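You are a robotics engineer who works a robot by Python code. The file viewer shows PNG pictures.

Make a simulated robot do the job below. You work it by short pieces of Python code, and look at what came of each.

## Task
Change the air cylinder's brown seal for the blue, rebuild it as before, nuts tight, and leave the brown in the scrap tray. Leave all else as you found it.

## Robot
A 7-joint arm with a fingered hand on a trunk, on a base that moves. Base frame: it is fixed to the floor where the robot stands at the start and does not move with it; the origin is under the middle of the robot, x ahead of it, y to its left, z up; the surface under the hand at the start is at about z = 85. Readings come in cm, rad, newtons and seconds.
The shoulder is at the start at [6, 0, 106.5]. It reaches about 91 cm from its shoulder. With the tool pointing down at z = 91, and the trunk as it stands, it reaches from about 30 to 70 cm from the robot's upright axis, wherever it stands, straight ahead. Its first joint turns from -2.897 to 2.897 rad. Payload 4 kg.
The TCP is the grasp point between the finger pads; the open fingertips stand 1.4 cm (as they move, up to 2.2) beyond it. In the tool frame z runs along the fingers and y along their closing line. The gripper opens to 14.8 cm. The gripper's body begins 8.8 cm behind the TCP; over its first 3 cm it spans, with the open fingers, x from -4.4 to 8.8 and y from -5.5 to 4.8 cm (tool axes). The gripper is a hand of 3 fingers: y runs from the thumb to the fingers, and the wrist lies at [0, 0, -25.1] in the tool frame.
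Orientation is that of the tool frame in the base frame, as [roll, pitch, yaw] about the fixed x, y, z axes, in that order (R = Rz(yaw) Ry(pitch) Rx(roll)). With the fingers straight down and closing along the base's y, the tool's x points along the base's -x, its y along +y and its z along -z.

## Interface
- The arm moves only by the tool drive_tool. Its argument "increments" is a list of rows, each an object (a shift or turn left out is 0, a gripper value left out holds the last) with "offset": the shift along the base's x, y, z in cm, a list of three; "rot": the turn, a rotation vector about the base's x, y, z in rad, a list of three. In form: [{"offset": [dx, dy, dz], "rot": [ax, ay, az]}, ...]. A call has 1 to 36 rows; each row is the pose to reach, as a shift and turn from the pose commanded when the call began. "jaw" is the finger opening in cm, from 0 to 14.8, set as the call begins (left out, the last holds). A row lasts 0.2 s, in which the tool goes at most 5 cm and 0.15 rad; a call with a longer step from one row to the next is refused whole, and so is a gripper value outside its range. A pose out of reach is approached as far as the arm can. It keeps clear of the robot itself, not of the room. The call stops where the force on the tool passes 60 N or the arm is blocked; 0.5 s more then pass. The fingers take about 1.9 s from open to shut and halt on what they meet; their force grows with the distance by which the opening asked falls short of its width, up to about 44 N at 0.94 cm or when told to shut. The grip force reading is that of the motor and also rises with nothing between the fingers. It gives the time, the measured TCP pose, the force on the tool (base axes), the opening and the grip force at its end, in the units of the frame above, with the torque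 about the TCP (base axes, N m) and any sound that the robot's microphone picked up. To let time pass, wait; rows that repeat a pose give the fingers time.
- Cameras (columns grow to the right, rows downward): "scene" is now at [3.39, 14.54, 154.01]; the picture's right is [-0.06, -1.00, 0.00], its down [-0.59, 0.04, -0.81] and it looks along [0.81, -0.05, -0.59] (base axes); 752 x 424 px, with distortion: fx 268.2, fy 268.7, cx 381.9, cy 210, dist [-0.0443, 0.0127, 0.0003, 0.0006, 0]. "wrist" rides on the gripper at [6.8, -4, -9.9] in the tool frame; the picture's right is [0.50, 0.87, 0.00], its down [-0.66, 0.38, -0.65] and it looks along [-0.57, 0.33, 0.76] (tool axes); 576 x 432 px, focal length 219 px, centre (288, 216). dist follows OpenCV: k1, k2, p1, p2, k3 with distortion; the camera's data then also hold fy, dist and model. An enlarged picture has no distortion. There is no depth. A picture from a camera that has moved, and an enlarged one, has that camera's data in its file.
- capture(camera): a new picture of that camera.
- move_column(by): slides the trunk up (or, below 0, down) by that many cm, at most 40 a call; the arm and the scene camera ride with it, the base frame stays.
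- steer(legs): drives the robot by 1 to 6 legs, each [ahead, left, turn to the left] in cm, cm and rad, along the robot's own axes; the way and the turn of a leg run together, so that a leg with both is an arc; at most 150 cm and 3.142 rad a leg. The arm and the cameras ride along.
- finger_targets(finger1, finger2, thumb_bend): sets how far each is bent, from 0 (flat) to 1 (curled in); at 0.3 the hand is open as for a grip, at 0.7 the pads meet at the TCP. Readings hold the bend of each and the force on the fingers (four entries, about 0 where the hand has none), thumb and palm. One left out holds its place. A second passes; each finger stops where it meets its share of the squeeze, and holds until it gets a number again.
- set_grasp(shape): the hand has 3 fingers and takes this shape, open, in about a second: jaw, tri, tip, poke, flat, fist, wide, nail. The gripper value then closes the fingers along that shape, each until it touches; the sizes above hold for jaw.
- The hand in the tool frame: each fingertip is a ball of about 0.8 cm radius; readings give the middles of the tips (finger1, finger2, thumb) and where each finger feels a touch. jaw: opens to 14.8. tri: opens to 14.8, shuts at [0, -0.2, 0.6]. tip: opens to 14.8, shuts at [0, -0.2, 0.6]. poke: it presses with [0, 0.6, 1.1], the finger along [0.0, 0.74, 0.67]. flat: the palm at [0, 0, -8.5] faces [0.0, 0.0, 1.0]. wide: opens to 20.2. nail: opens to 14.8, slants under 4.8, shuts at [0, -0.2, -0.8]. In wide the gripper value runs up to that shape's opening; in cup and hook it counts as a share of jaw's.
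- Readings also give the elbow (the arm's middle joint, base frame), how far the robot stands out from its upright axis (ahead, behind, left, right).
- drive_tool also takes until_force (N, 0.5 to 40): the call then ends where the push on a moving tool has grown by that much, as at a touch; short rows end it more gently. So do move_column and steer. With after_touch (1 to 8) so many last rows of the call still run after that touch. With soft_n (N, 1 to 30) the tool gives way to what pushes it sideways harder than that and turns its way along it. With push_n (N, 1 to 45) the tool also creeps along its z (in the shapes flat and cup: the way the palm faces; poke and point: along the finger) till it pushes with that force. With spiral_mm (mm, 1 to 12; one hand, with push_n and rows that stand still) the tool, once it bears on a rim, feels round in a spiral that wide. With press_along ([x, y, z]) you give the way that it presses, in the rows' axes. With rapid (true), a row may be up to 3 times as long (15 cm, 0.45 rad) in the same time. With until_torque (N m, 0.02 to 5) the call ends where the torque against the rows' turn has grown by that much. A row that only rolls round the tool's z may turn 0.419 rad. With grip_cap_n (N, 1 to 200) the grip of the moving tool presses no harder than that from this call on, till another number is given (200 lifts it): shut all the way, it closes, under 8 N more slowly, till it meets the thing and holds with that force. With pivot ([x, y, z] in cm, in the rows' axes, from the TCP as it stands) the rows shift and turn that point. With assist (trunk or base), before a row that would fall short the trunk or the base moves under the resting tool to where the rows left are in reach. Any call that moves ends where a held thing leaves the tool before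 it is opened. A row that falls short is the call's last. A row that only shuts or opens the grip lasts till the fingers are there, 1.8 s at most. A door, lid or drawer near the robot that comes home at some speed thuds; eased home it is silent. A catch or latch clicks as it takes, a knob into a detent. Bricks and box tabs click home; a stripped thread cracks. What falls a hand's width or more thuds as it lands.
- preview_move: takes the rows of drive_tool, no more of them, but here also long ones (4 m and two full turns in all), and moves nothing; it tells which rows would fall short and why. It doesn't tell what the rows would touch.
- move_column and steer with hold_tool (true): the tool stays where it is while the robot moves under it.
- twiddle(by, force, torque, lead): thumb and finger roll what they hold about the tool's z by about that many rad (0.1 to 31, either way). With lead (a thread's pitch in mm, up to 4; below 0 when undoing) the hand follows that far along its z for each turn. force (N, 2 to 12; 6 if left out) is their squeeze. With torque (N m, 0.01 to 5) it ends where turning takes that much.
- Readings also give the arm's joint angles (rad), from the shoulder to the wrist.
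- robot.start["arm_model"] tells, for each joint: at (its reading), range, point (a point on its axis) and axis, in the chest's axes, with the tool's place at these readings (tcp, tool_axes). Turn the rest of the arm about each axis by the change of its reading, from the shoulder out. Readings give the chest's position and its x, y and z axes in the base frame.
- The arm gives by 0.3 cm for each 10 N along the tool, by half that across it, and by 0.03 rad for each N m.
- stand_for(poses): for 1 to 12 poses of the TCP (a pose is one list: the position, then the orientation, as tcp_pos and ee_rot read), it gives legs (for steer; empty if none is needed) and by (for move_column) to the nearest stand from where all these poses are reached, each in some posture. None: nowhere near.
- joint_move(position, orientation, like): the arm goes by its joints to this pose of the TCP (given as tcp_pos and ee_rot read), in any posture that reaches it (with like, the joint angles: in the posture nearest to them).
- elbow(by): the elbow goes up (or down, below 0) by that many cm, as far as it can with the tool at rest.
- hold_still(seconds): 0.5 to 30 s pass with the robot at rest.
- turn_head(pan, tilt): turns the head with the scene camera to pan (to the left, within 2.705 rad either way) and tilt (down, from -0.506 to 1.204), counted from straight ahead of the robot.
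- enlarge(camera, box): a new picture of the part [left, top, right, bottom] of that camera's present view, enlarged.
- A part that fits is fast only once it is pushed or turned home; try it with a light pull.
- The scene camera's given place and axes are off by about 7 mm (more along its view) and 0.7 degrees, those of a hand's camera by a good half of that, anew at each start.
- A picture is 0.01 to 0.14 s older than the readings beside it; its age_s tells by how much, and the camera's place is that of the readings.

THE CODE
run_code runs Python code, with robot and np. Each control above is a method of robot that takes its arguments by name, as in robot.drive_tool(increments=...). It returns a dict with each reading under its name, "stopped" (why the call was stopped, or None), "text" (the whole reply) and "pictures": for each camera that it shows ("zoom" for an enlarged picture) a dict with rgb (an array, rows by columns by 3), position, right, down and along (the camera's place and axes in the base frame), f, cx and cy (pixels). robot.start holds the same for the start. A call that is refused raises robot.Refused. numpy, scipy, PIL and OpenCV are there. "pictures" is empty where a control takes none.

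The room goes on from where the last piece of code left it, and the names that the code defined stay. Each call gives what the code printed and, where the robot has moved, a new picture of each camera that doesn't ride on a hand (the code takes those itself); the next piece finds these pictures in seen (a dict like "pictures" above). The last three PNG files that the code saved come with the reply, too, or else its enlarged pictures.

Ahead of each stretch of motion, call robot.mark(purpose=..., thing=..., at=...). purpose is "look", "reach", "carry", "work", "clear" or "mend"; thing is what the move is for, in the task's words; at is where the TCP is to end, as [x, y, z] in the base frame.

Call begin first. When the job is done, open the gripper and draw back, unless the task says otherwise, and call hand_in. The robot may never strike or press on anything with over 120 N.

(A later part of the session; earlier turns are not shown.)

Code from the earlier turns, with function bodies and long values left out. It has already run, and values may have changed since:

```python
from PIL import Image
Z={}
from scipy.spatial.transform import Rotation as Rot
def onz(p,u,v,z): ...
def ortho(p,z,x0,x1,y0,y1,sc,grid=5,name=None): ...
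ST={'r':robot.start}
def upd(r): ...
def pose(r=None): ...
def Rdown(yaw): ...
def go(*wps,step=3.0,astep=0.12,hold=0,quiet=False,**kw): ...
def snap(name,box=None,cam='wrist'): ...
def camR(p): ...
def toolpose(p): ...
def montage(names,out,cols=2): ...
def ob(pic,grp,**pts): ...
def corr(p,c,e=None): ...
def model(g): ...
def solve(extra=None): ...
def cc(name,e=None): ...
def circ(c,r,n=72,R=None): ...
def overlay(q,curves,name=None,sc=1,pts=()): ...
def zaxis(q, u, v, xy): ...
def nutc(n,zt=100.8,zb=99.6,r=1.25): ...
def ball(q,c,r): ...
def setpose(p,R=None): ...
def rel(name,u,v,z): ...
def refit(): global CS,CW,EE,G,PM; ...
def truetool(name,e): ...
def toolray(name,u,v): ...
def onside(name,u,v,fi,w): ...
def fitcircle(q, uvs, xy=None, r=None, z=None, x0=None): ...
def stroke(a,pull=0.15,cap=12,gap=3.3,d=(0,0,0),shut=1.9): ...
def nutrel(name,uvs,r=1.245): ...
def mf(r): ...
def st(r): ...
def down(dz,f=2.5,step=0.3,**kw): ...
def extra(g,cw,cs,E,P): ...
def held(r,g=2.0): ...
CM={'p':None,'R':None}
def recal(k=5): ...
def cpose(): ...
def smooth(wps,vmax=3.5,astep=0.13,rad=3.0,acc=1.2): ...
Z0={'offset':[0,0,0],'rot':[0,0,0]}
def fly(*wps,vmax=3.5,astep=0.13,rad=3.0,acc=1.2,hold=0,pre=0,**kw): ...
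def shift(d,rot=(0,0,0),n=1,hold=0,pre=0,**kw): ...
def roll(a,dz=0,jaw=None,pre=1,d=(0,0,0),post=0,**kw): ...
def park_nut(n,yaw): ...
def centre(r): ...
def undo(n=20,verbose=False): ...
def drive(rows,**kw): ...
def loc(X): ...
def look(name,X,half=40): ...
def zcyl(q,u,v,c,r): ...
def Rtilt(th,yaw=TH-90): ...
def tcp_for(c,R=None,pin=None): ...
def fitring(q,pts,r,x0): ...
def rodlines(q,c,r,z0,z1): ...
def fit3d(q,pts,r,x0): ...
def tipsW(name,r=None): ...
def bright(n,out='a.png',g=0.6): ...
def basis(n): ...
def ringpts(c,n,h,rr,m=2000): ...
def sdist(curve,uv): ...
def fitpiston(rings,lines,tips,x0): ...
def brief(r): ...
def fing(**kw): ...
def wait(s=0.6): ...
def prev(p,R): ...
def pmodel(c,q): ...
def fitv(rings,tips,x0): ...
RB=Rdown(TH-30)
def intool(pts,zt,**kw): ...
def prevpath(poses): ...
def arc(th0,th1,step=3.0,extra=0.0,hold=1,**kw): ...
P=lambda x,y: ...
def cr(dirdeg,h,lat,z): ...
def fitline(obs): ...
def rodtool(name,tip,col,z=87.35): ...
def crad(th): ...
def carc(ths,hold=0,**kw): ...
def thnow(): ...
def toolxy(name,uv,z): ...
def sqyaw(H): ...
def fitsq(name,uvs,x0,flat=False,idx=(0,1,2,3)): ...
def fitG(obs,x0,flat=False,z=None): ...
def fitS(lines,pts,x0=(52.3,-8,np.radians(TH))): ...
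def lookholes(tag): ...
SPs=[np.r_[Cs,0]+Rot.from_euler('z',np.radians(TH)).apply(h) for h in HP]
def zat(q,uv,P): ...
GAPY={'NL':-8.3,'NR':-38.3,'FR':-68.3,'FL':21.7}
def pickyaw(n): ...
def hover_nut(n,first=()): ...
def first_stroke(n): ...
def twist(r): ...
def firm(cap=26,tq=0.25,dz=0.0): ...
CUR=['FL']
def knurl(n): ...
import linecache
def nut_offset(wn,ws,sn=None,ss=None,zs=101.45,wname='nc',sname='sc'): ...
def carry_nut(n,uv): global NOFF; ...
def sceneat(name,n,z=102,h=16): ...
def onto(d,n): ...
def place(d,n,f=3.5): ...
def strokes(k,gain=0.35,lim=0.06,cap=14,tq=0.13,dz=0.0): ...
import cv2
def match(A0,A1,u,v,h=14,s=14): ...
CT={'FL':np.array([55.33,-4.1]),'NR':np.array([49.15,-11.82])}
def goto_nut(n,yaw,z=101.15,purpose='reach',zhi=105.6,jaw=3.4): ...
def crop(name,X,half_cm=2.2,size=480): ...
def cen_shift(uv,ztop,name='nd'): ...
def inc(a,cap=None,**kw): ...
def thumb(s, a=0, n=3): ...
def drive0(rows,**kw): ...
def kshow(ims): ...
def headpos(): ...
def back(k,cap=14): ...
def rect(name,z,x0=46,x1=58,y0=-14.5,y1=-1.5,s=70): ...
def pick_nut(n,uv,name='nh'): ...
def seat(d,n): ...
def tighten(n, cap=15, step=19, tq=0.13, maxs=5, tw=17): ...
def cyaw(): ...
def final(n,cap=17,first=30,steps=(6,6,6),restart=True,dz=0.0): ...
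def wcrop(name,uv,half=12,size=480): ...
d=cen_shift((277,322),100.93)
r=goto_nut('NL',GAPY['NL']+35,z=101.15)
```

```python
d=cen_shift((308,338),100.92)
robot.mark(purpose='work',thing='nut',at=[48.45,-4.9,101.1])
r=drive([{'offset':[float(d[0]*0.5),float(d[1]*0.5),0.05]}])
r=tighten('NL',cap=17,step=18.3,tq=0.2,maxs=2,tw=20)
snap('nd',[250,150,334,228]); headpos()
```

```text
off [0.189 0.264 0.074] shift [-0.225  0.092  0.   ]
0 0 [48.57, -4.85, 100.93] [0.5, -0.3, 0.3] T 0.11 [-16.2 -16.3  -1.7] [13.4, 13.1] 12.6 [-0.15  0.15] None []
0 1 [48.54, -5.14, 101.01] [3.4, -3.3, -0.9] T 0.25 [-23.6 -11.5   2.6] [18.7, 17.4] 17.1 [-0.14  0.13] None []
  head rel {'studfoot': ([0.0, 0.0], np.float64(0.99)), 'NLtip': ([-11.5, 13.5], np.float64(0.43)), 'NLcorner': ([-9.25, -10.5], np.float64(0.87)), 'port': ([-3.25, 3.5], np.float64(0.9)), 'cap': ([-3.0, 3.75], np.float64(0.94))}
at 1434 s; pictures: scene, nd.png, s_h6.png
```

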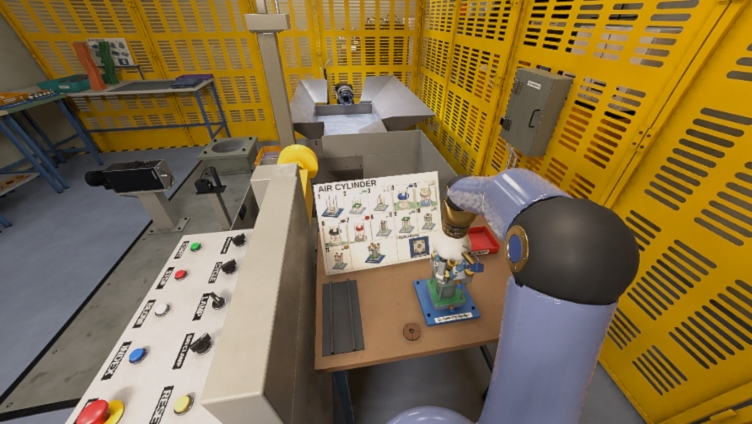

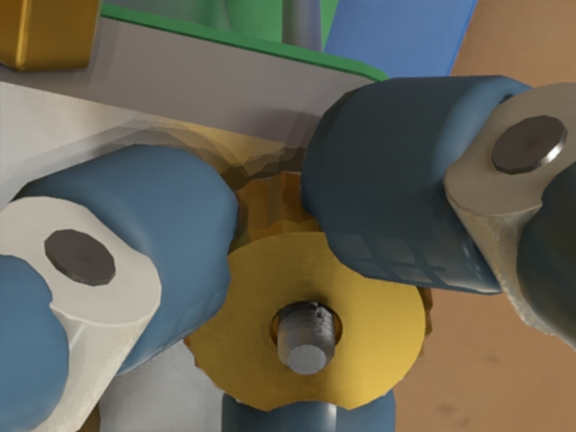

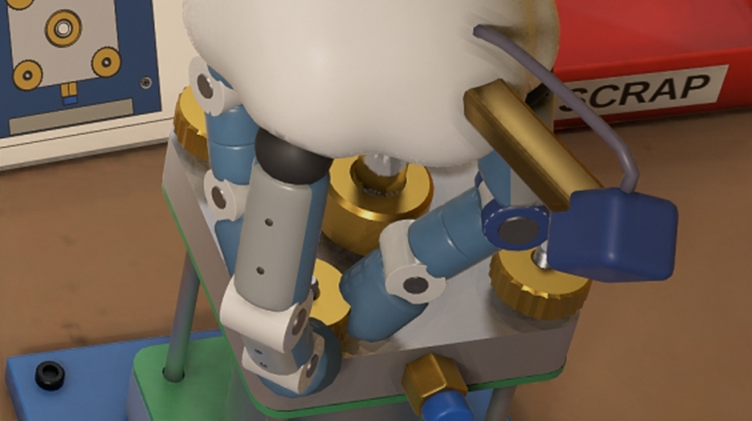

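```python
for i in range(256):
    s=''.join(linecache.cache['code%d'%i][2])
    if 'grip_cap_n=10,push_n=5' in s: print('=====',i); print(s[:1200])
s=snap('s_b',[392,315,432,345],cam='scene'); t=snap('s_t',[438,215,512,265],cam='scene')
print(RB.as_euler('xyz'),ST['r']['joint angles'],cyaw())
```

```text
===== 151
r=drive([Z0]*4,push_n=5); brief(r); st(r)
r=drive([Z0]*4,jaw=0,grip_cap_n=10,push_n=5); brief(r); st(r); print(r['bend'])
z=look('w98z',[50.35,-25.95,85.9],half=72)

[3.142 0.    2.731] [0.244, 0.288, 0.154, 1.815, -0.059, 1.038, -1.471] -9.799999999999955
at 1434 s; pictures: s_b.png, s_t.png
```

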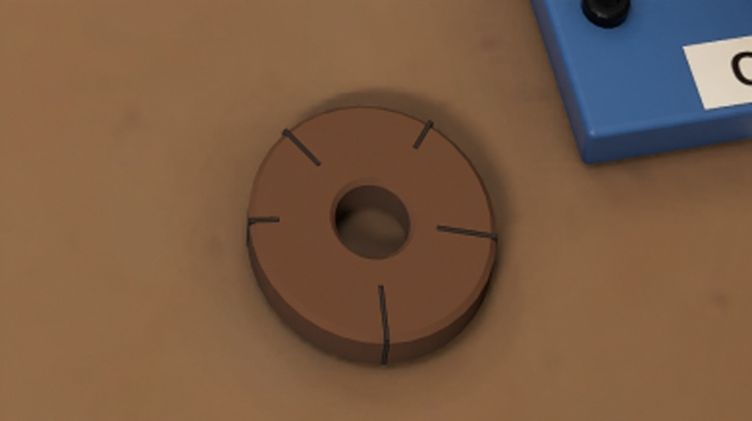

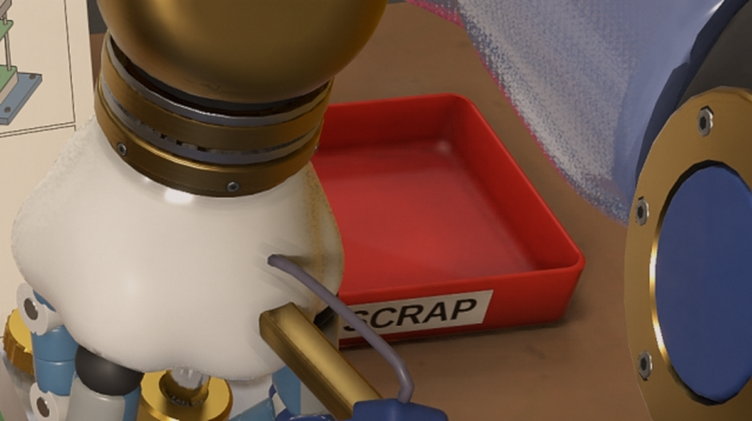

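```python
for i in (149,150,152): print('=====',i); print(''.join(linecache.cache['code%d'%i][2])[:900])
q=cc('s_b'); print('brown',onz(q,370,219,85.9),onz(q,249,220,85.9),onz(q,494,235,85.9))
q=cc('s_t')
for z in (87.5,88,88.5): print(z,'tray NR',onz(q,584,262,z),'FR',onz(q,462,93,z))
print('foot',onz(q,560,322,85))
print(Z['s1']['f']); q1=cc('s1'); print('left',onz(q1,236,146,88),onz(q1,305,139,88),onz(q1,343,186,88))
ortho(cc('s0'),88,40,95,-45,10,14,name='a.png')
```

```text
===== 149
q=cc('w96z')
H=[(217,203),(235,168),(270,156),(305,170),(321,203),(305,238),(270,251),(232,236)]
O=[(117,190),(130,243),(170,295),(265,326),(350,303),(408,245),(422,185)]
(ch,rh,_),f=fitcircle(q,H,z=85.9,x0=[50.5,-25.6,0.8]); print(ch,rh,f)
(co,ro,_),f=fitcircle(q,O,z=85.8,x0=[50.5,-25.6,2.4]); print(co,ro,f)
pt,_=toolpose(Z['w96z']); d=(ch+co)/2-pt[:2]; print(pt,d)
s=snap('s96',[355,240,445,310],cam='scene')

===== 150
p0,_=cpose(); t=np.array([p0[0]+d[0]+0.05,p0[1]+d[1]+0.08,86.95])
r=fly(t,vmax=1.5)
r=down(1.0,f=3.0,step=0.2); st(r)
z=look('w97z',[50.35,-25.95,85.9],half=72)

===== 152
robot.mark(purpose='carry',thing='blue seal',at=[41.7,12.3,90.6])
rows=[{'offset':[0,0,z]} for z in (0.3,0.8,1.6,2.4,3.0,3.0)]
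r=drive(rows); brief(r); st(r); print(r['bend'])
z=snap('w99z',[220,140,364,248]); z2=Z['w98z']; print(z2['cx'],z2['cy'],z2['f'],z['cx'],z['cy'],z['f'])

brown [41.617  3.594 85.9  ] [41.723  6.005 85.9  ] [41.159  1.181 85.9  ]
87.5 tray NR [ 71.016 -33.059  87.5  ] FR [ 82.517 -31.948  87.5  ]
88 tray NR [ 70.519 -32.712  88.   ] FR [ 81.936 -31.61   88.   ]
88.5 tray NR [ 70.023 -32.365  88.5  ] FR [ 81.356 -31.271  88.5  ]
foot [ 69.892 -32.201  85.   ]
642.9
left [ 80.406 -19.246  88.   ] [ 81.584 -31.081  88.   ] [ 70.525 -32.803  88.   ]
at 1434 s; pictures: a.png
```

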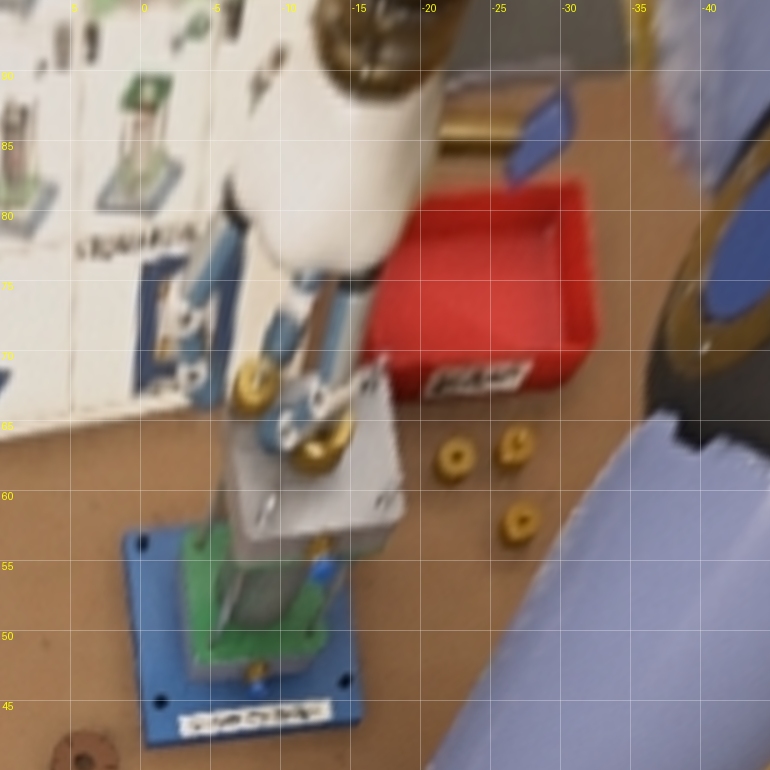

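```python
def Rlean(th,yaw,az=-18):
    ax=np.array([np.sin(np.radians(az)),-np.cos(np.radians(az)),0]); return Rot.from_rotvec(ax*np.radians(th))*Rdown(yaw)
print(Rlean(20,-48).apply([0,0,1]))
for th in (12,16,20,24,28):
    print(th,prevpath([([50,-8,108],Rdown(-48)),([72,-23,97],Rlean(th,-48)),([74.6,-23.2,92],Rlean(th,-48)),([74.6,-23.2,87.6],Rlean(th,-48))])[:330].replace('\n',' | '))
```

```text
[ 0.325 -0.106 -0.94 ]
12 would fall short: row 3, 4 (row 3: the arm is stretched; short by 3.8 cm and 0.0 rad; no clear posture reaches the last pose from here; it does with the base 10.0 cm ahead and 0.0 to the left; it does with the tool turned by [-0.017, -0.262, 0.017] rad about the base axes; with assist the robot looks for a place from which the r
16 every row is in reach | fingertips at the last pose, as now bent (base frame): [[73.9, -21.9, 86.6], [76.3, -23.4, 87.4], [73.9, -24.1, 86.9]]
20 every row is in reach | fingertips at the last pose, as now bent (base frame): [[74.0, -21.9, 86.6], [76.3, -23.4, 87.5], [74.0, -24.2, 86.8]]
24 every row is in reach | fingertips at the last pose, as now bent (base frame): [[74.1, -21.9, 86.5], [76.3, -23.4, 87.6], [74.0, -24.2, 86.8]]
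28 every row is in reach | fingertips at the last pose, as now bent (base frame): [[74.1, -21.9, 86.4], [76.3, -23.4, 87.7], [74.1, -24.2, 86.8]]
at 1434 s; pictures: scene
```

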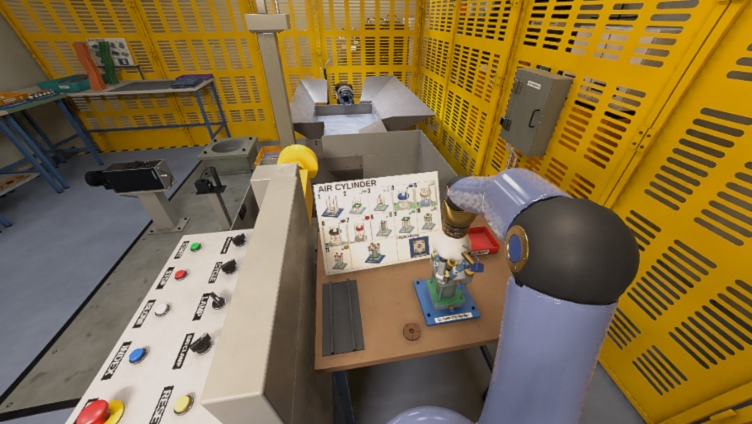

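```python
robot.mark(purpose='clear',thing='nut',at=[48.4,-4.9,104])
p0,R0=cpose()
r=drive([Z0,Z0,{'offset':[0,0,0.8]},{'offset':[-0.1,0.1,2.0]},{'offset':[-0.6,0.8,3.4]}],jaw=3.5); brief(r)
robot.mark(purpose='reach',thing='brown seal',at=[41.6,3.55,86.5])
RS=Rdown(-48)
r=fly(([42.5,2.5,105],Rdown(-30)),([41.6,3.55,96],RS),([41.6,3.55,89.0],RS),jaw=6.4,vmax=3,acc=0.9,rad=4,hold=1); st(r)
z=look('wb',[41.6,3.55,85.9],half=72)
```

```text
t 1437.3 pos [47.72, -3.98, 104.44] cmd [ 47.72  -4.03 104.6 ] rot [-3.133, 0.006, 2.975] F [-0.4, 0.0, 0.4] None gap 3.46 [0.0, 0.0, 0.0, 0.1, 0.0, 0.0] stop 
t 1440.3 pos [41.82, 3.41, 89.0] cmd [41.6   3.55 89.  ] rot [-3.133, 0.003, 2.31] F [0.1, -0.6, -0.5] None gap 6.37 [0.1, 0.0, 0.1, 0.1, 0.1, 0.1] stop 
mean None tips [[3.5, 2.02, 0.6], [-3.58, 2.05, 0.57], [-0.02, -3.99, 0.63]] touch None
at 1440 s; pictures: scene, wb.png
```

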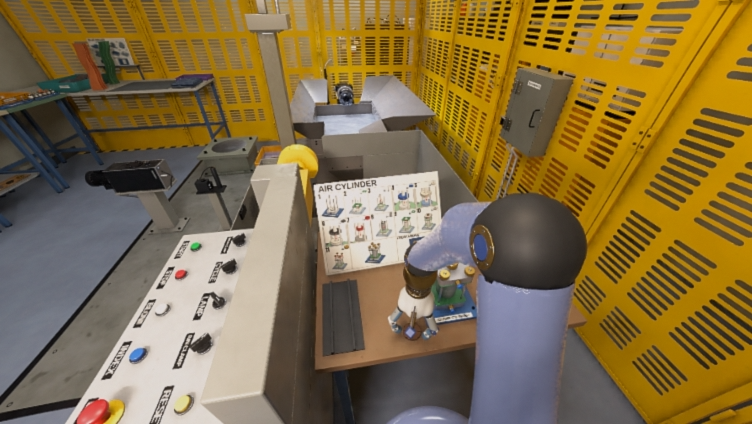

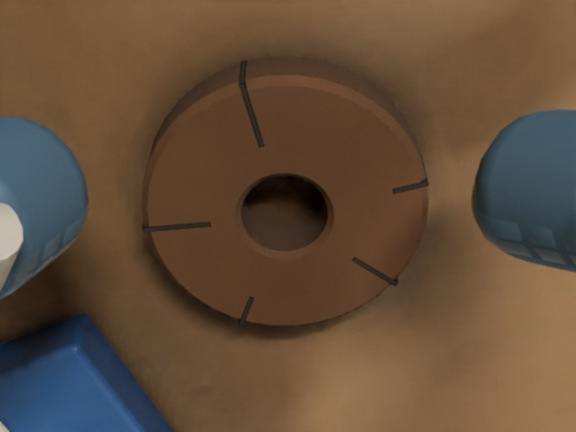

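```python
d=cen_shift((285,213),85.87,'wb'); p0,_=cpose()
r=fly([p0[0]+d[0],p0[1]+d[1],86.95],vmax=1.5)
r=down(1.0,f=3.0,step=0.2); st(r)
r=drive([Z0]*5,jaw=0,grip_cap_n=10,push_n=5); brief(r); st(r); print(r['bend'])
CM['p'],CM['R']=pose()
z0=snap('wb1',[220,140,364,248])
if held(r):
    robot.mark(purpose='carry',thing='brown seal',at=[74.8,-23.5,87.6])
    r=drive([{'offset':[0,0,z]} for z in (0.3,0.8,1.6,2.4,3.0)]); brief(r); st(r)
z=snap('wb2',[220,140,364,248])
```

```text
off [ 0.453 -0.092  3.106] shift [-0.411  0.197  0.   ]
t 1441.4 pos [41.44, 3.82, 86.92] cmd [41.19  3.75 86.95] rot [-3.133, 0.003, 2.31] F [-0.3, -0.3, 0.4] None gap 6.37 [0.0, 0.1, 0.0, 0.1, 0.0, 0.0] stop 
t 1442.7 pos [41.45, 3.75, 86.44] cmd [41.19  3.75 86.44] rot [-3.135, 0.003, 2.31] F [0.2, 0.3, 1.8] None gap 6.37 [2.3, 0.0, 0.1, 0.0, 0.1, 0.0] stop stopped in row 4: the force on the tool changed by as much as was aske
mean None tips [[3.35, 1.97, 0.56], [-3.58, 2.05, 0.57], [-0.02, -3.99, 0.63]] touch [[3.25, 2.23, 1.47], None, None]
t 1445.4 pos [41.23, 3.72, 86.35] cmd [41.19  3.75 86.44] rot [-3.136, 0.003, 2.311] F [-0.3, -0.7, 3.5] [-0.41  0.    4.84] gap 4.44 [10.5, 8.9, 0.0, 0.0, 9.5, 0.0] stop 
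mean [-0.41  0.    4.84] tips [[2.46, 1.41, 0.53], [-2.71, 1.56, 0.57], [0.0, -2.74, 0.52]] touch [[1.98, 1.3, 0.74], [-2.35, 1.27, 0.57], [0.13, -2.25, 0.63]]
[0.59, 0.58, 0.59]
t 1446.8 pos [41.38, 3.72, 89.46] cmd [41.23  3.72 89.35] rot [-3.135, 0.005, 2.312] F [-0.7, -0.4, -1.0] None gap 4.42 [7.7, 8.0, 0.0, 0.0, 9.1, 0.0] stop 
mean None tips [[2.46, 1.41, 0.53], [-2.71, 1.56, 0.57], [0.05, -2.81, 0.61]] touch [[2.02, 1.26, 0.65], [-2.29, 1.29, 0.71], [0.08, -2.28, 0.76]]
at 1447 s; pictures: scene, wb1.png, wb2.png
```

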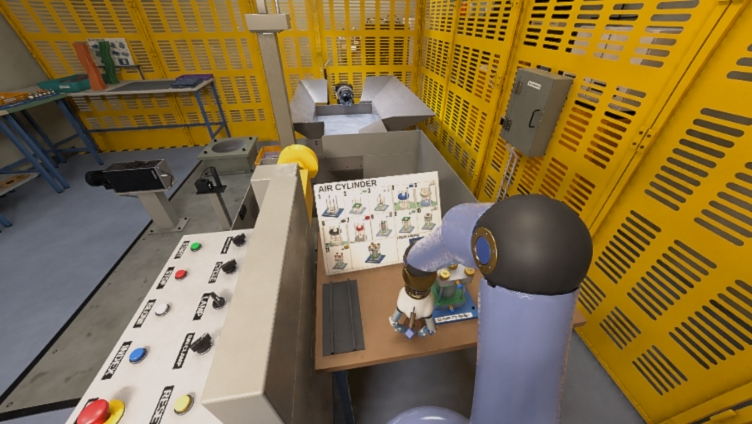

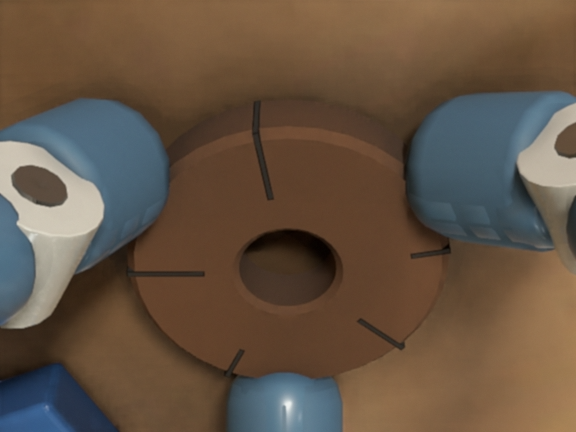

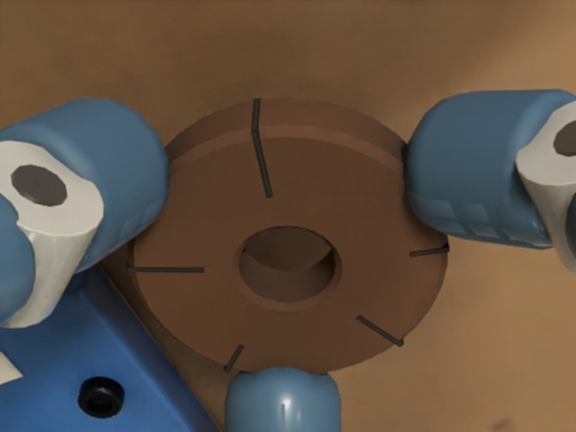

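```python
print('board corner',onz(cc('s0'),443,257,85))
RT=Rlean(22,-48); p0,R0=cpose()
wps=[([41.6,3.2,106.5],RS),([50,-8,108.5],RS),([60,-21,105],Rlean(8,-48)),([73.5,-23.8,96],RT),([74.8,-24.0,90.5],RT)]
print(prevpath(wps)[:60])
r=fly(*wps,vmax=3.0,acc=0.6,rad=6,hold=1); st(r)
snap('wt'); snap('s_t',[438,205,512,265],cam='scene')
```

```text
board corner [ 69.194 -11.906  85.   ]
every row is in reach
fingertips at the last pose, as now be
t 1449.8 pos [48.65, -6.11, 107.89] cmd [ 48.62  -6.14 107.94] rot [-3.141, 0.0, 2.305] F [0.6, 0.0, 0.2] None gap 2.27 [0.0, 0.0, 0.0, 0.0, 0.0, 0.0] stop stopped in row 13: the held thing left the tool; the commanded pose is
mean None tips [[1.64, 0.95, 0.61], [-1.68, 0.95, 0.59], [0.02, -1.77, 0.62]] touch None
at 1450 s; pictures: scene, wt.png, s_t.png
```

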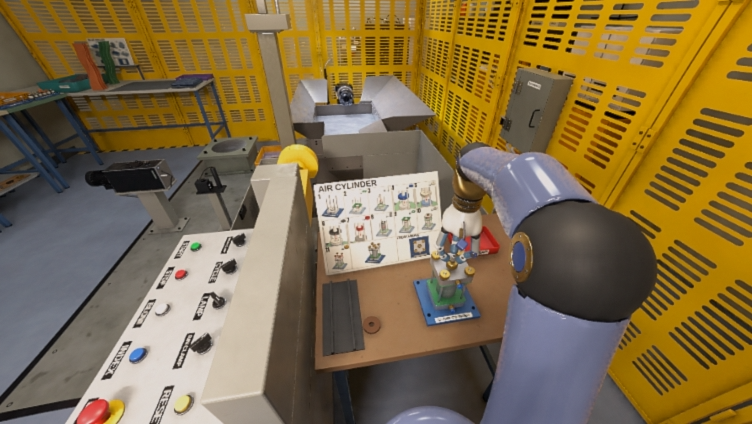

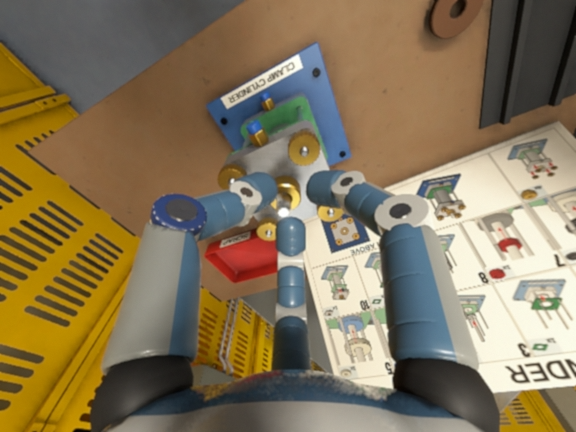

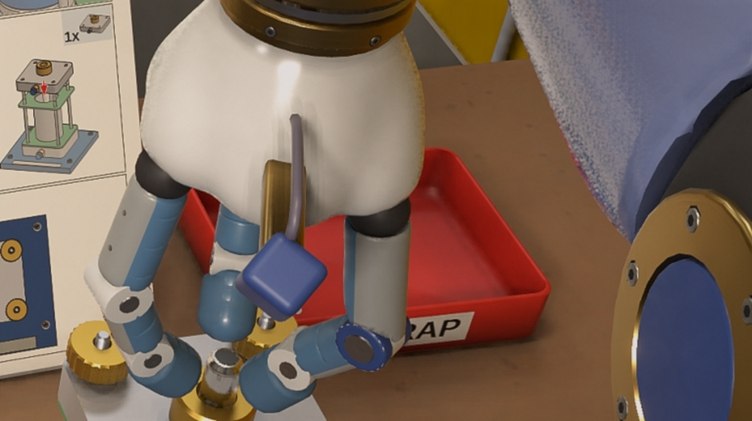

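```python
print([l for l in r['text'].split('\n') if l.startswith('heard') or l.startswith('stop')])
s=snap('s_b',[340,298,404,348],cam='scene'); w=snap('w_b',[400,0,540,105])
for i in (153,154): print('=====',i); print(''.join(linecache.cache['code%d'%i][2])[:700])
```

```text
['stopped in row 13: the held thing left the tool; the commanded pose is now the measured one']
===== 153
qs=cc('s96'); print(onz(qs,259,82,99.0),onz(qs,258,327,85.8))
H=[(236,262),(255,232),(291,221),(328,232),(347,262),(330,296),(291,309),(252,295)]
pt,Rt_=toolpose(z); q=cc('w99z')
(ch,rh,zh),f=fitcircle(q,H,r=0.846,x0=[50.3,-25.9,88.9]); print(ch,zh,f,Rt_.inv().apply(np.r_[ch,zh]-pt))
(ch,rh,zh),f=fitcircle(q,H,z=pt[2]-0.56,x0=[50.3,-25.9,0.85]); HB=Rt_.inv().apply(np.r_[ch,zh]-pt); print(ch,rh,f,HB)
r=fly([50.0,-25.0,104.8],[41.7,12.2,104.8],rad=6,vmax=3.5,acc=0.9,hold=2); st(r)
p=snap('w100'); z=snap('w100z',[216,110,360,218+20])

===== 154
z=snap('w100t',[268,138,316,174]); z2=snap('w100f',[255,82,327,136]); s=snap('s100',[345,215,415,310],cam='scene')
at 1450 s; pictures: s_b.png, w_b.png
```

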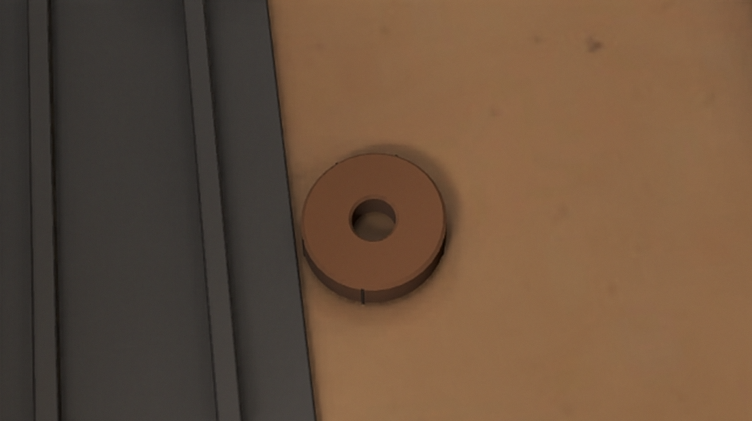

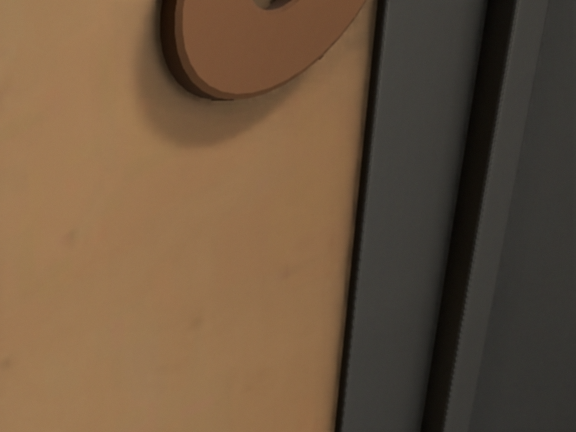

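```python
q=cc('s_b'); B=onz(q,373,219,85.9); e0=onz(q,268,0,85.4); e1=onz(q,316,420,85.4); ang=np.degrees(np.arctan2(*(e0-e1)[[1,0]])); nrm=np.array([-np.sin(np.radians(ang)),np.cos(np.radians(ang)),0]); print(B,e0,e1,ang,(e0-B)@nrm)
CM['p'],CM['R']=pose()
RS=Rdown(ang); t=B-0.2*nrm
robot.mark(purpose='mend',thing='brown seal',at=[float(t[0]),float(t[1]),86.4])
r=fly(([45.5,6,106.5],Rdown(-20)),([t[0],t[1],97],RS),([t[0],t[1],88.6],RS),jaw=5.9,grip_cap_n=7,vmax=3,acc=0.9,rad=5,hold=1); st(r)
z=look('wb',[B[0],B[1],85.9],half=72)
```

```text
[44.066 14.565 85.9  ] [53.214 18.247 85.4  ] [37.708 16.524 85.4  ] 6.341147843834718 2.6488278386396362
t 1454.1 pos [43.89, 14.54, 88.58] cmd [44.09 14.37 88.6 ] rot [3.139, -0.007, -3.032] F [0.4, -0.6, 0.4] None gap 5.82 [0.1, 0.0, 0.1, 0.0, 0.0, 0.1] stop 
mean None tips [[3.28, 1.88, 0.58], [-3.31, 1.69, 0.6], [0.02, -3.66, 0.59]] touch None
at 1454 s; pictures: scene, wb.png
```

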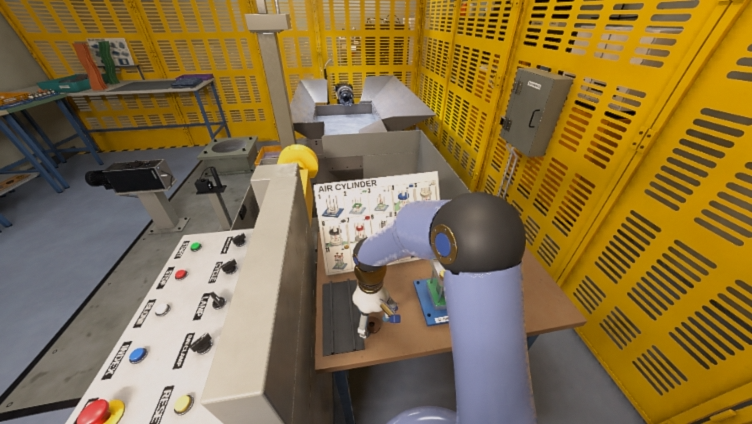

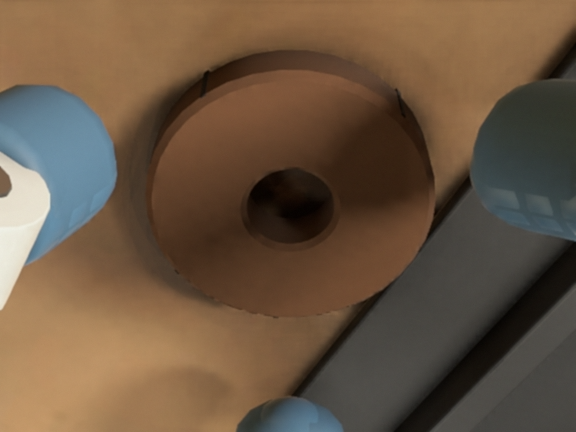

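```python
d=cen_shift((290,207),85.87,'wb')-0.15*nrm; p0,_=cpose()
r=fly([p0[0]+d[0],p0[1]+d[1],86.95],vmax=1.2)
r=down(1.0,f=3.0,step=0.2); st(r)
r=drive([Z0]*5,push_n=7); brief(r); st(r)
z0=snap('wb0',[200,130,384,268])
```

```text
off [ 0.055 -0.001  2.648] shift [-0.016 -0.084  0.   ]
t 1454.9 pos [43.9, 14.28, 86.91] cmd [44.09 14.13 86.95] rot [3.139, -0.007, -3.032] F [-0.6, -0.3, 0.6] None gap 5.82 [0.0, 0.0, 0.1, 0.0, 0.0, 0.1] stop 
t 1456.3 pos [44.0, 14.23, 86.66] cmd [44.09 14.13 86.66] rot [3.139, -0.005, -3.032] F [0.6, -0.7, 0.2] None gap 5.84 [0.3, 0.8, 0.0, 0.0, 0.0, 0.1] stop stopped in row 4: the force on the tool changed by as much as was aske
mean None tips [[3.28, 1.88, 0.58], [-3.14, 1.88, 0.61], [0.02, -3.66, 0.59]] touch [None, [-3.32, 1.75, 1.49], None]
t 1457.5 pos [44.01, 14.24, 86.63] cmd [44.09 14.13 86.66] rot [3.138, -0.004, -3.031] F [0.0, 0.1, 6.6] [-0.09  0.13  5.74] gap 5.85 [1.5, 4.6, 0.1, 0.0, 0.6, 0.0] stop 
mean [-0.09  0.13  5.74] tips [[3.28, 1.88, 0.58], [-3.14, 1.88, 0.61], [0.01, -3.82, 0.6]] touch [[3.27, 1.81, 1.52], [-3.31, 1.74, 1.49], [-0.18, -4.12, 1.49]]
at 1458 s; pictures: scene, wb0.png
```

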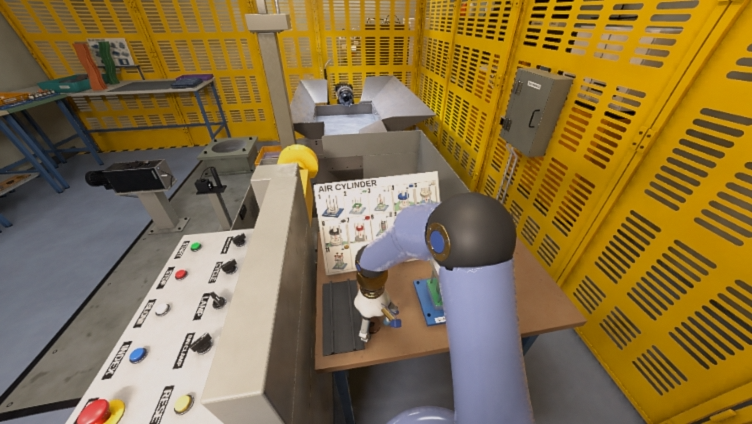

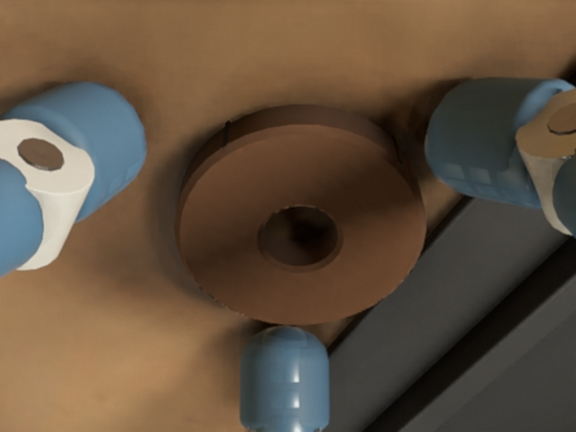

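```python
r=drive([Z0]*8,jaw=0,grip_cap_n=6,push_n=7); brief(r); st(r); print(r['bend'])
CM['p'],CM['R']=pose()
z0=snap('wb1',[220,140,364,248])
if held(r):
    robot.mark(purpose='carry',thing='brown seal',at=[74.8,-23.5,87.6])
    r=drive([{'offset':[0,0,z]} for z in (0.4,1.0,1.6)]); brief(r); st(r)
    z1=snap('wb2',[220,140,364,248])
    r=drive([{'offset':[0,-0.25*k,0.25*k]} for k in range(1,6)]); brief(r); st(r)
    z2=snap('wb3',[220,140,364,248])
```

```text
t 1459.4 pos [44.05, 14.2, 86.43] cmd [44.09 14.13 86.66] rot [3.138, -0.004, -3.031] F [-0.7, 0.4, 4.4] [0.53 0.45 6.55] gap 4.45 [6.5, 8.6, 0.1, 0.0, 6.8, 0.0] stop 
mean [0.53 0.45 6.55] tips [[2.62, 1.5, 0.48], [-2.62, 1.66, 0.54], [-0.03, -2.86, 0.55]] touch [[2.18, 1.28, 0.68], [-2.42, 1.32, 0.92], [0.03, -2.43, 0.7]]
[0.59, 0.58, 0.59]
t 1460.4 pos [44.01, 14.08, 87.79] cmd [44.05 14.2  88.03] rot [3.141, -0.007, -3.033] F [0.2, -0.3, -0.8] None gap 4.45 [5.4, 4.9, 0.0, 0.1, 5.2, 0.0] stop 
mean None tips [[2.62, 1.5, 0.48], [-2.62, 1.66, 0.54], [-0.03, -2.86, 0.55]] touch [[2.0, 1.28, 0.64], [-2.22, 1.27, 0.64], [0.07, -2.23, 0.64]]
t 1461.9 pos [44.19, 12.91, 89.2] cmd [44.05 12.95 89.28] rot [3.141, -0.007, -3.033] F [-0.1, -0.1, 0.4] None gap 4.47 [5.4, 4.9, 0.0, 0.1, 5.2, 0.0] stop 
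mean None tips [[2.62, 1.5, 0.48], [-2.62, 1.66, 0.54], [-0.03, -2.86, 0.55]] touch [[2.01, 1.27, 0.56], [-2.17, 1.19, 0.53], [0.13, -2.21, 0.61]]
at 1462 s; pictures: scene, wb1.png, wb2.png, wb3.png
```

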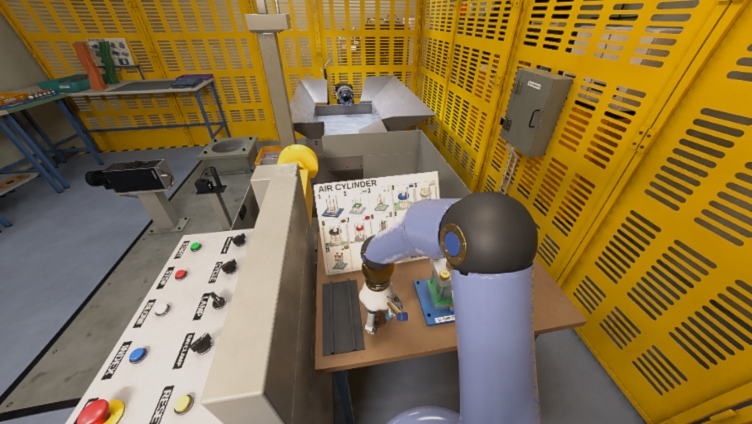

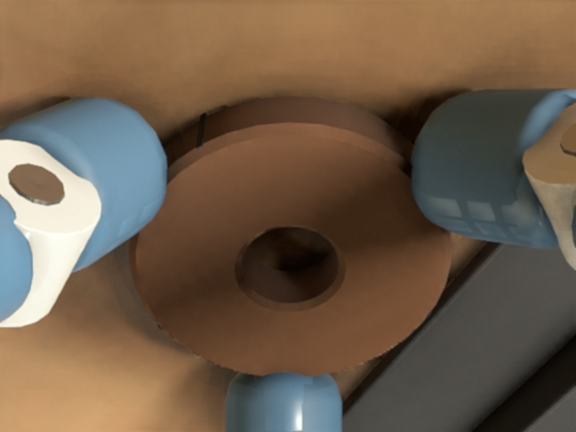

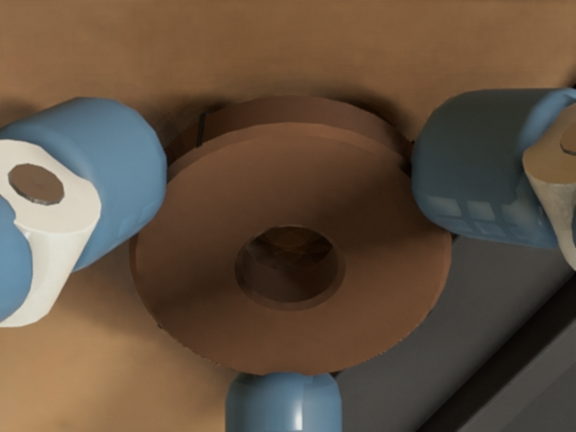

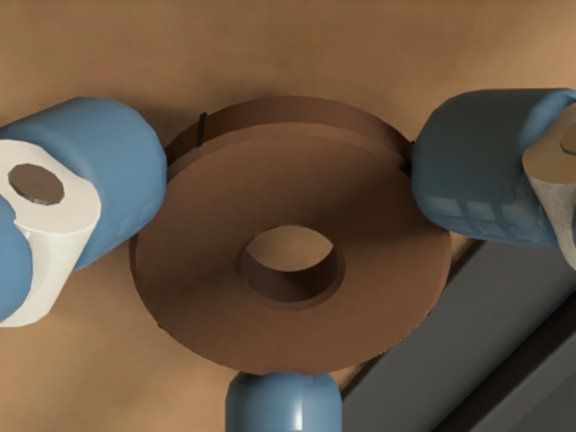

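```python
wps=[([44.3,9.5,106.5],Rdown(-10)),([50,-8,107.5],Rdown(-35)),([60,-21,104.5],Rlean(8,-48)),([73.5,-23.8,96],RT),([74.8,-24.0,90.5],RT)]
print(prevpath(wps)[:60])
r=fly(*wps,vmax=2.6,acc=0.45,rad=6,hold=1); st(r)
snap('wt'); snap('s_t',[438,205,512,265],cam='scene')
```

```text
every row is in reach
fingertips at the last pose, as now be
t 1469.3 pos [74.75, -24.12, 90.11] cmd [ 74.8 -24.   90.5] rot [2.949, 0.335, 2.272] F [-0.1, 0.2, -0.3] None gap 4.48 [5.2, 5.1, 0.0, 0.1, 4.6, 0.0] stop 
mean None tips [[2.52, 1.52, 0.56], [-2.62, 1.66, 0.54], [0.07, -2.84, 0.44]] touch [[2.02, 1.33, 0.6], [-2.24, 1.31, 0.62], [0.15, -2.17, 0.67]]
at 1469 s; pictures: scene, wt.png, s_t.png
```

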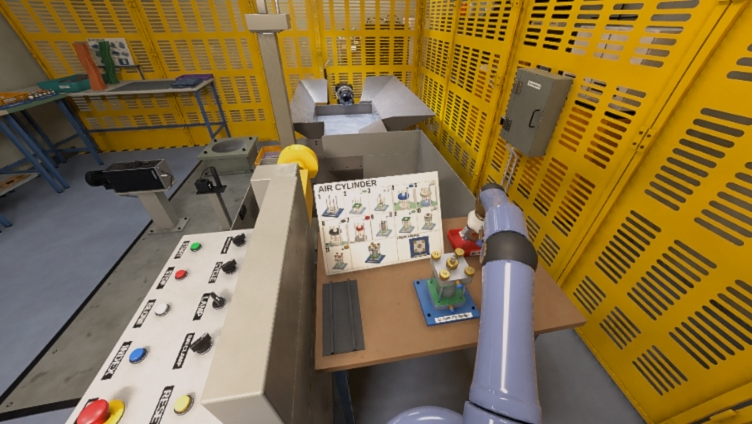

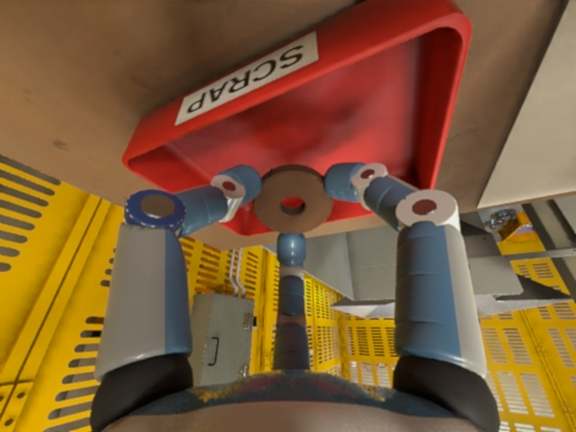

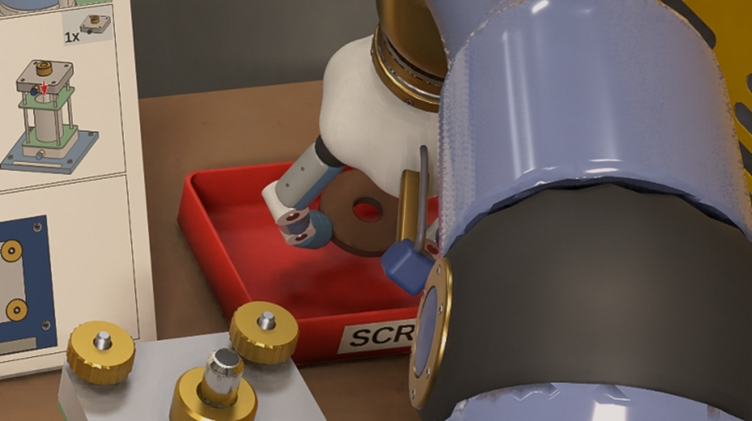

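```python
q=cc('wt'); print([np.round(onz(q,*uv,88),1) for uv in [(468,20),(124,160),(300,92)]], toolpose(Z['wt'])[0])
p0,_=cpose()
rows=[{'offset':[0.15*min(1,k/3),0,-z]} for k,z in enumerate([0.6,1.3,1.9,2.2,2.45,2.7,2.95,3.2,3.45],1)]
r=drive(rows,until_force=2.5); brief(r); st(r)
snap('wt',[190,120,400,280]); snap('s_t',[445,220,500,260],cam='scene')
```

```text
[array([ 68.9, -16.5,  88. ]), array([ 70.2, -32.4,  88. ]), array([ 69.5, -22. ,  88. ])] [ 75.015 -24.171  90.224]
t 1471.6 pos [74.73, -24.03, 87.42] cmd [ 74.95 -24.    87.42] rot [2.949, 0.335, 2.272] F [0.5, 0.4, 1.8] None gap 4.43 [5.0, 5.5, 0.0, 0.0, 4.7, 0.0] stop stopped in row 8: the force on the tool changed by as much as was aske
mean None tips [[2.52, 1.52, 0.56], [-2.8, 1.52, 0.52], [0.0, -2.86, 0.59]] touch [[1.97, 1.3, 0.52], [-2.3, 1.24, 0.59], [0.13, -2.26, 0.58]]
at 1472 s; pictures: scene, wt.png, s_t.png
```

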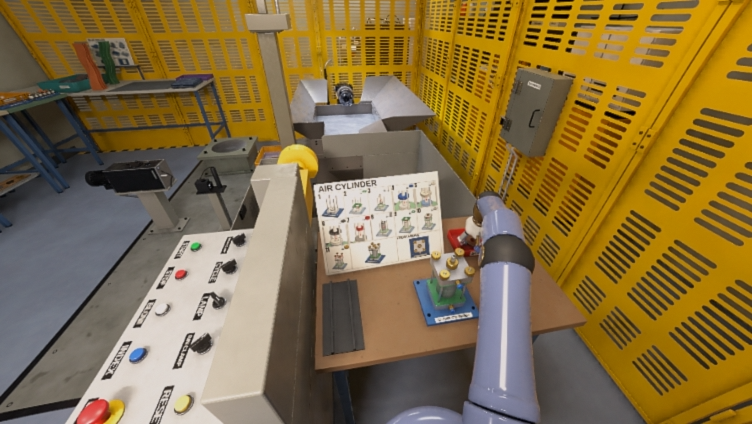

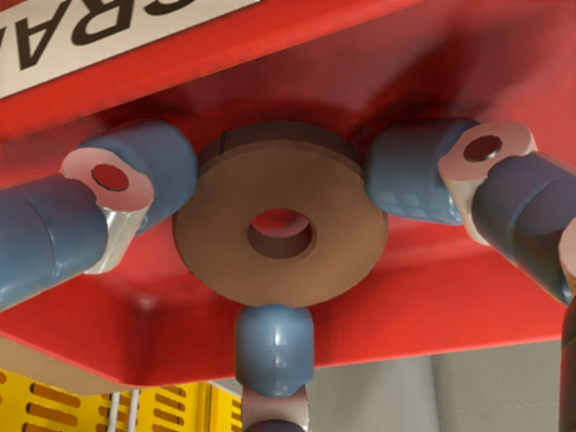

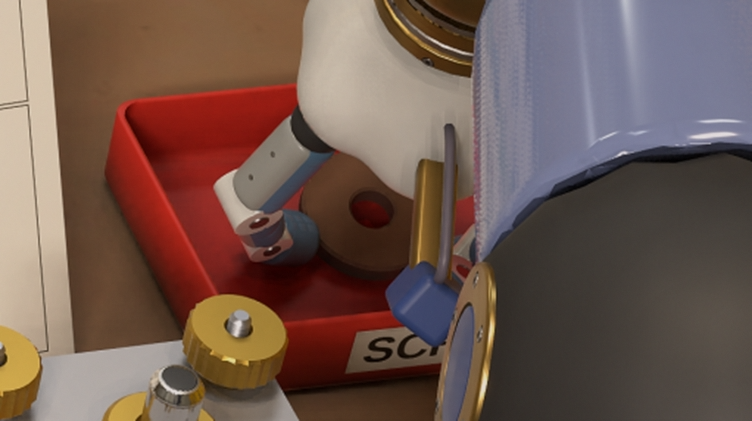

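```python
robot.mark(purpose='clear',thing='brown seal',at=[52,-33,110])
r=drive([{'offset':[0.05,0,0.1]},{'offset':[0.1,0,0.25]},{'offset':[0.1,0,0.5]}],jaw=5.4); brief(r); st(r)
p0,R0=cpose()
wps=[([p0[0]-0.3,p0[1],96],R0),([64,-28,104],Rlean(10,-48)),([52,-33,110],Rdown(-48))]
print(prevpath(wps)[:40])
r=fly(*wps,vmax=3.0,acc=0.8,rad=5,hold=1); st(r)
snap('s_t',[440,215,505,265],cam='scene'); snap('s_c',[405,238,495,330],cam='scene'); snap('w_end')
```

```text
t 1472.7 pos [75.0, -23.88, 87.98] cmd [ 75.05 -24.    87.92] rot [2.949, 0.335, 2.272] F [0.5, -0.2, -0.3] None gap 5.29 [0.0, 0.0, 0.0, 0.1, 0.1, 0.1] stop 
mean None tips [[2.89, 1.72, 0.64], [-3.06, 1.65, 0.59], [0.04, -3.29, 0.61]] touch None
every row is in reach
fingertips at the 
t 1476.2 pos [51.97, -33.0, 110.1] cmd [ 52. -33. 110.] rot [3.138, -0.002, 2.308] F [0.4, 0.0, 0.0] None gap 5.34 [0.0, 0.0, 0.1, 0.0, 0.0, 0.0] stop 
mean None tips [[3.03, 1.71, 0.55], [-2.99, 1.7, 0.6], [0.01, -3.49, 0.6]] touch None
at 1476 s; pictures: scene, s_t.png, s_c.png, w_end.png
```

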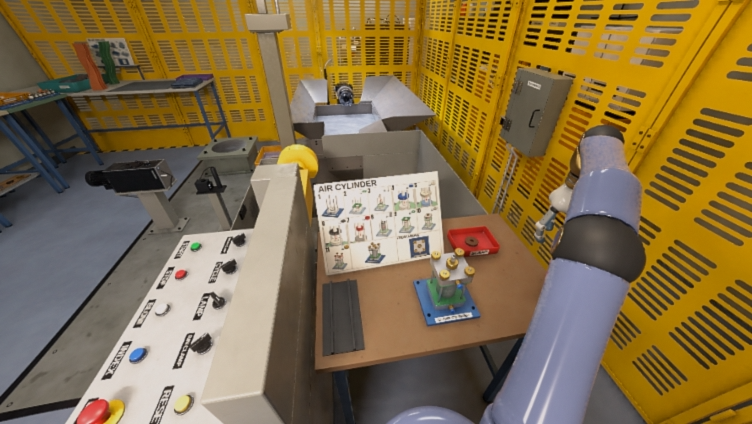

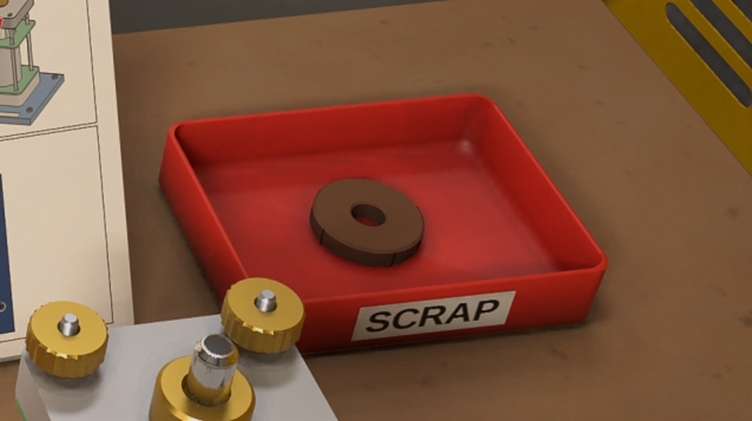

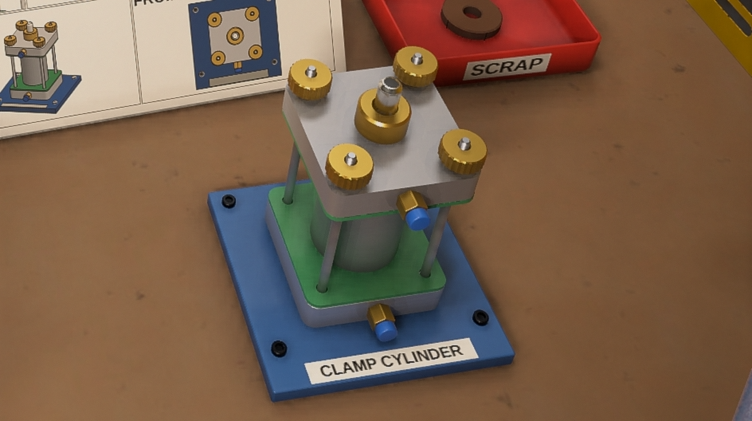

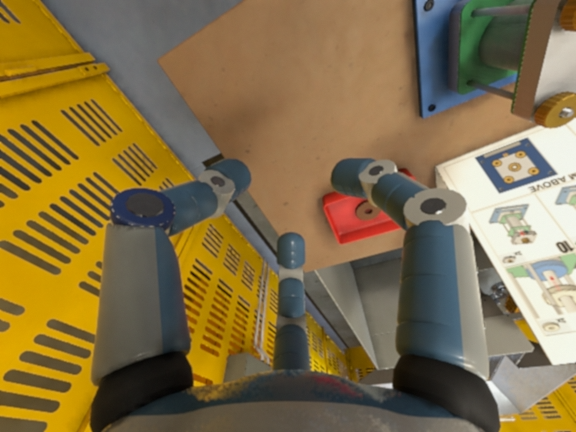

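```python
s=snap('s_h8',[424,243,480,287],cam='scene'); f=snap('s_f',None,cam='scene')
M=Image.new('RGB',(1600,800))
for j,nm in enumerate(['s_cyl','s_h8']):
    for i in range(4): M.paste(crop(nm,np.r_[SPs[i][:2],100.6],size=400),(400*i,400*j))
M.save('m.png')
M=Image.new('RGB',(1500,750))
for j,nm in enumerate(['s_cyl','s_c']): M.paste(crop(nm,np.r_[51.5,-8,93.5],half_cm=11,size=750),(750*j,0))
M.save('b.png')
a=robot.start['pictures']['scene']['rgb']; 
Image.fromarray(np.concatenate([cv2.resize(a[160:380,300:560],None,fx=3,fy=3,interpolation=cv2.INTER_CUBIC),cv2.resize(f['rgb'][160:380,300:560],None,fx=3,fy=3,interpolation=cv2.INTER_CUBIC)],1)).save('a.png')
```

```text
at 1476 s; pictures: m.png, b.png, a.png
```

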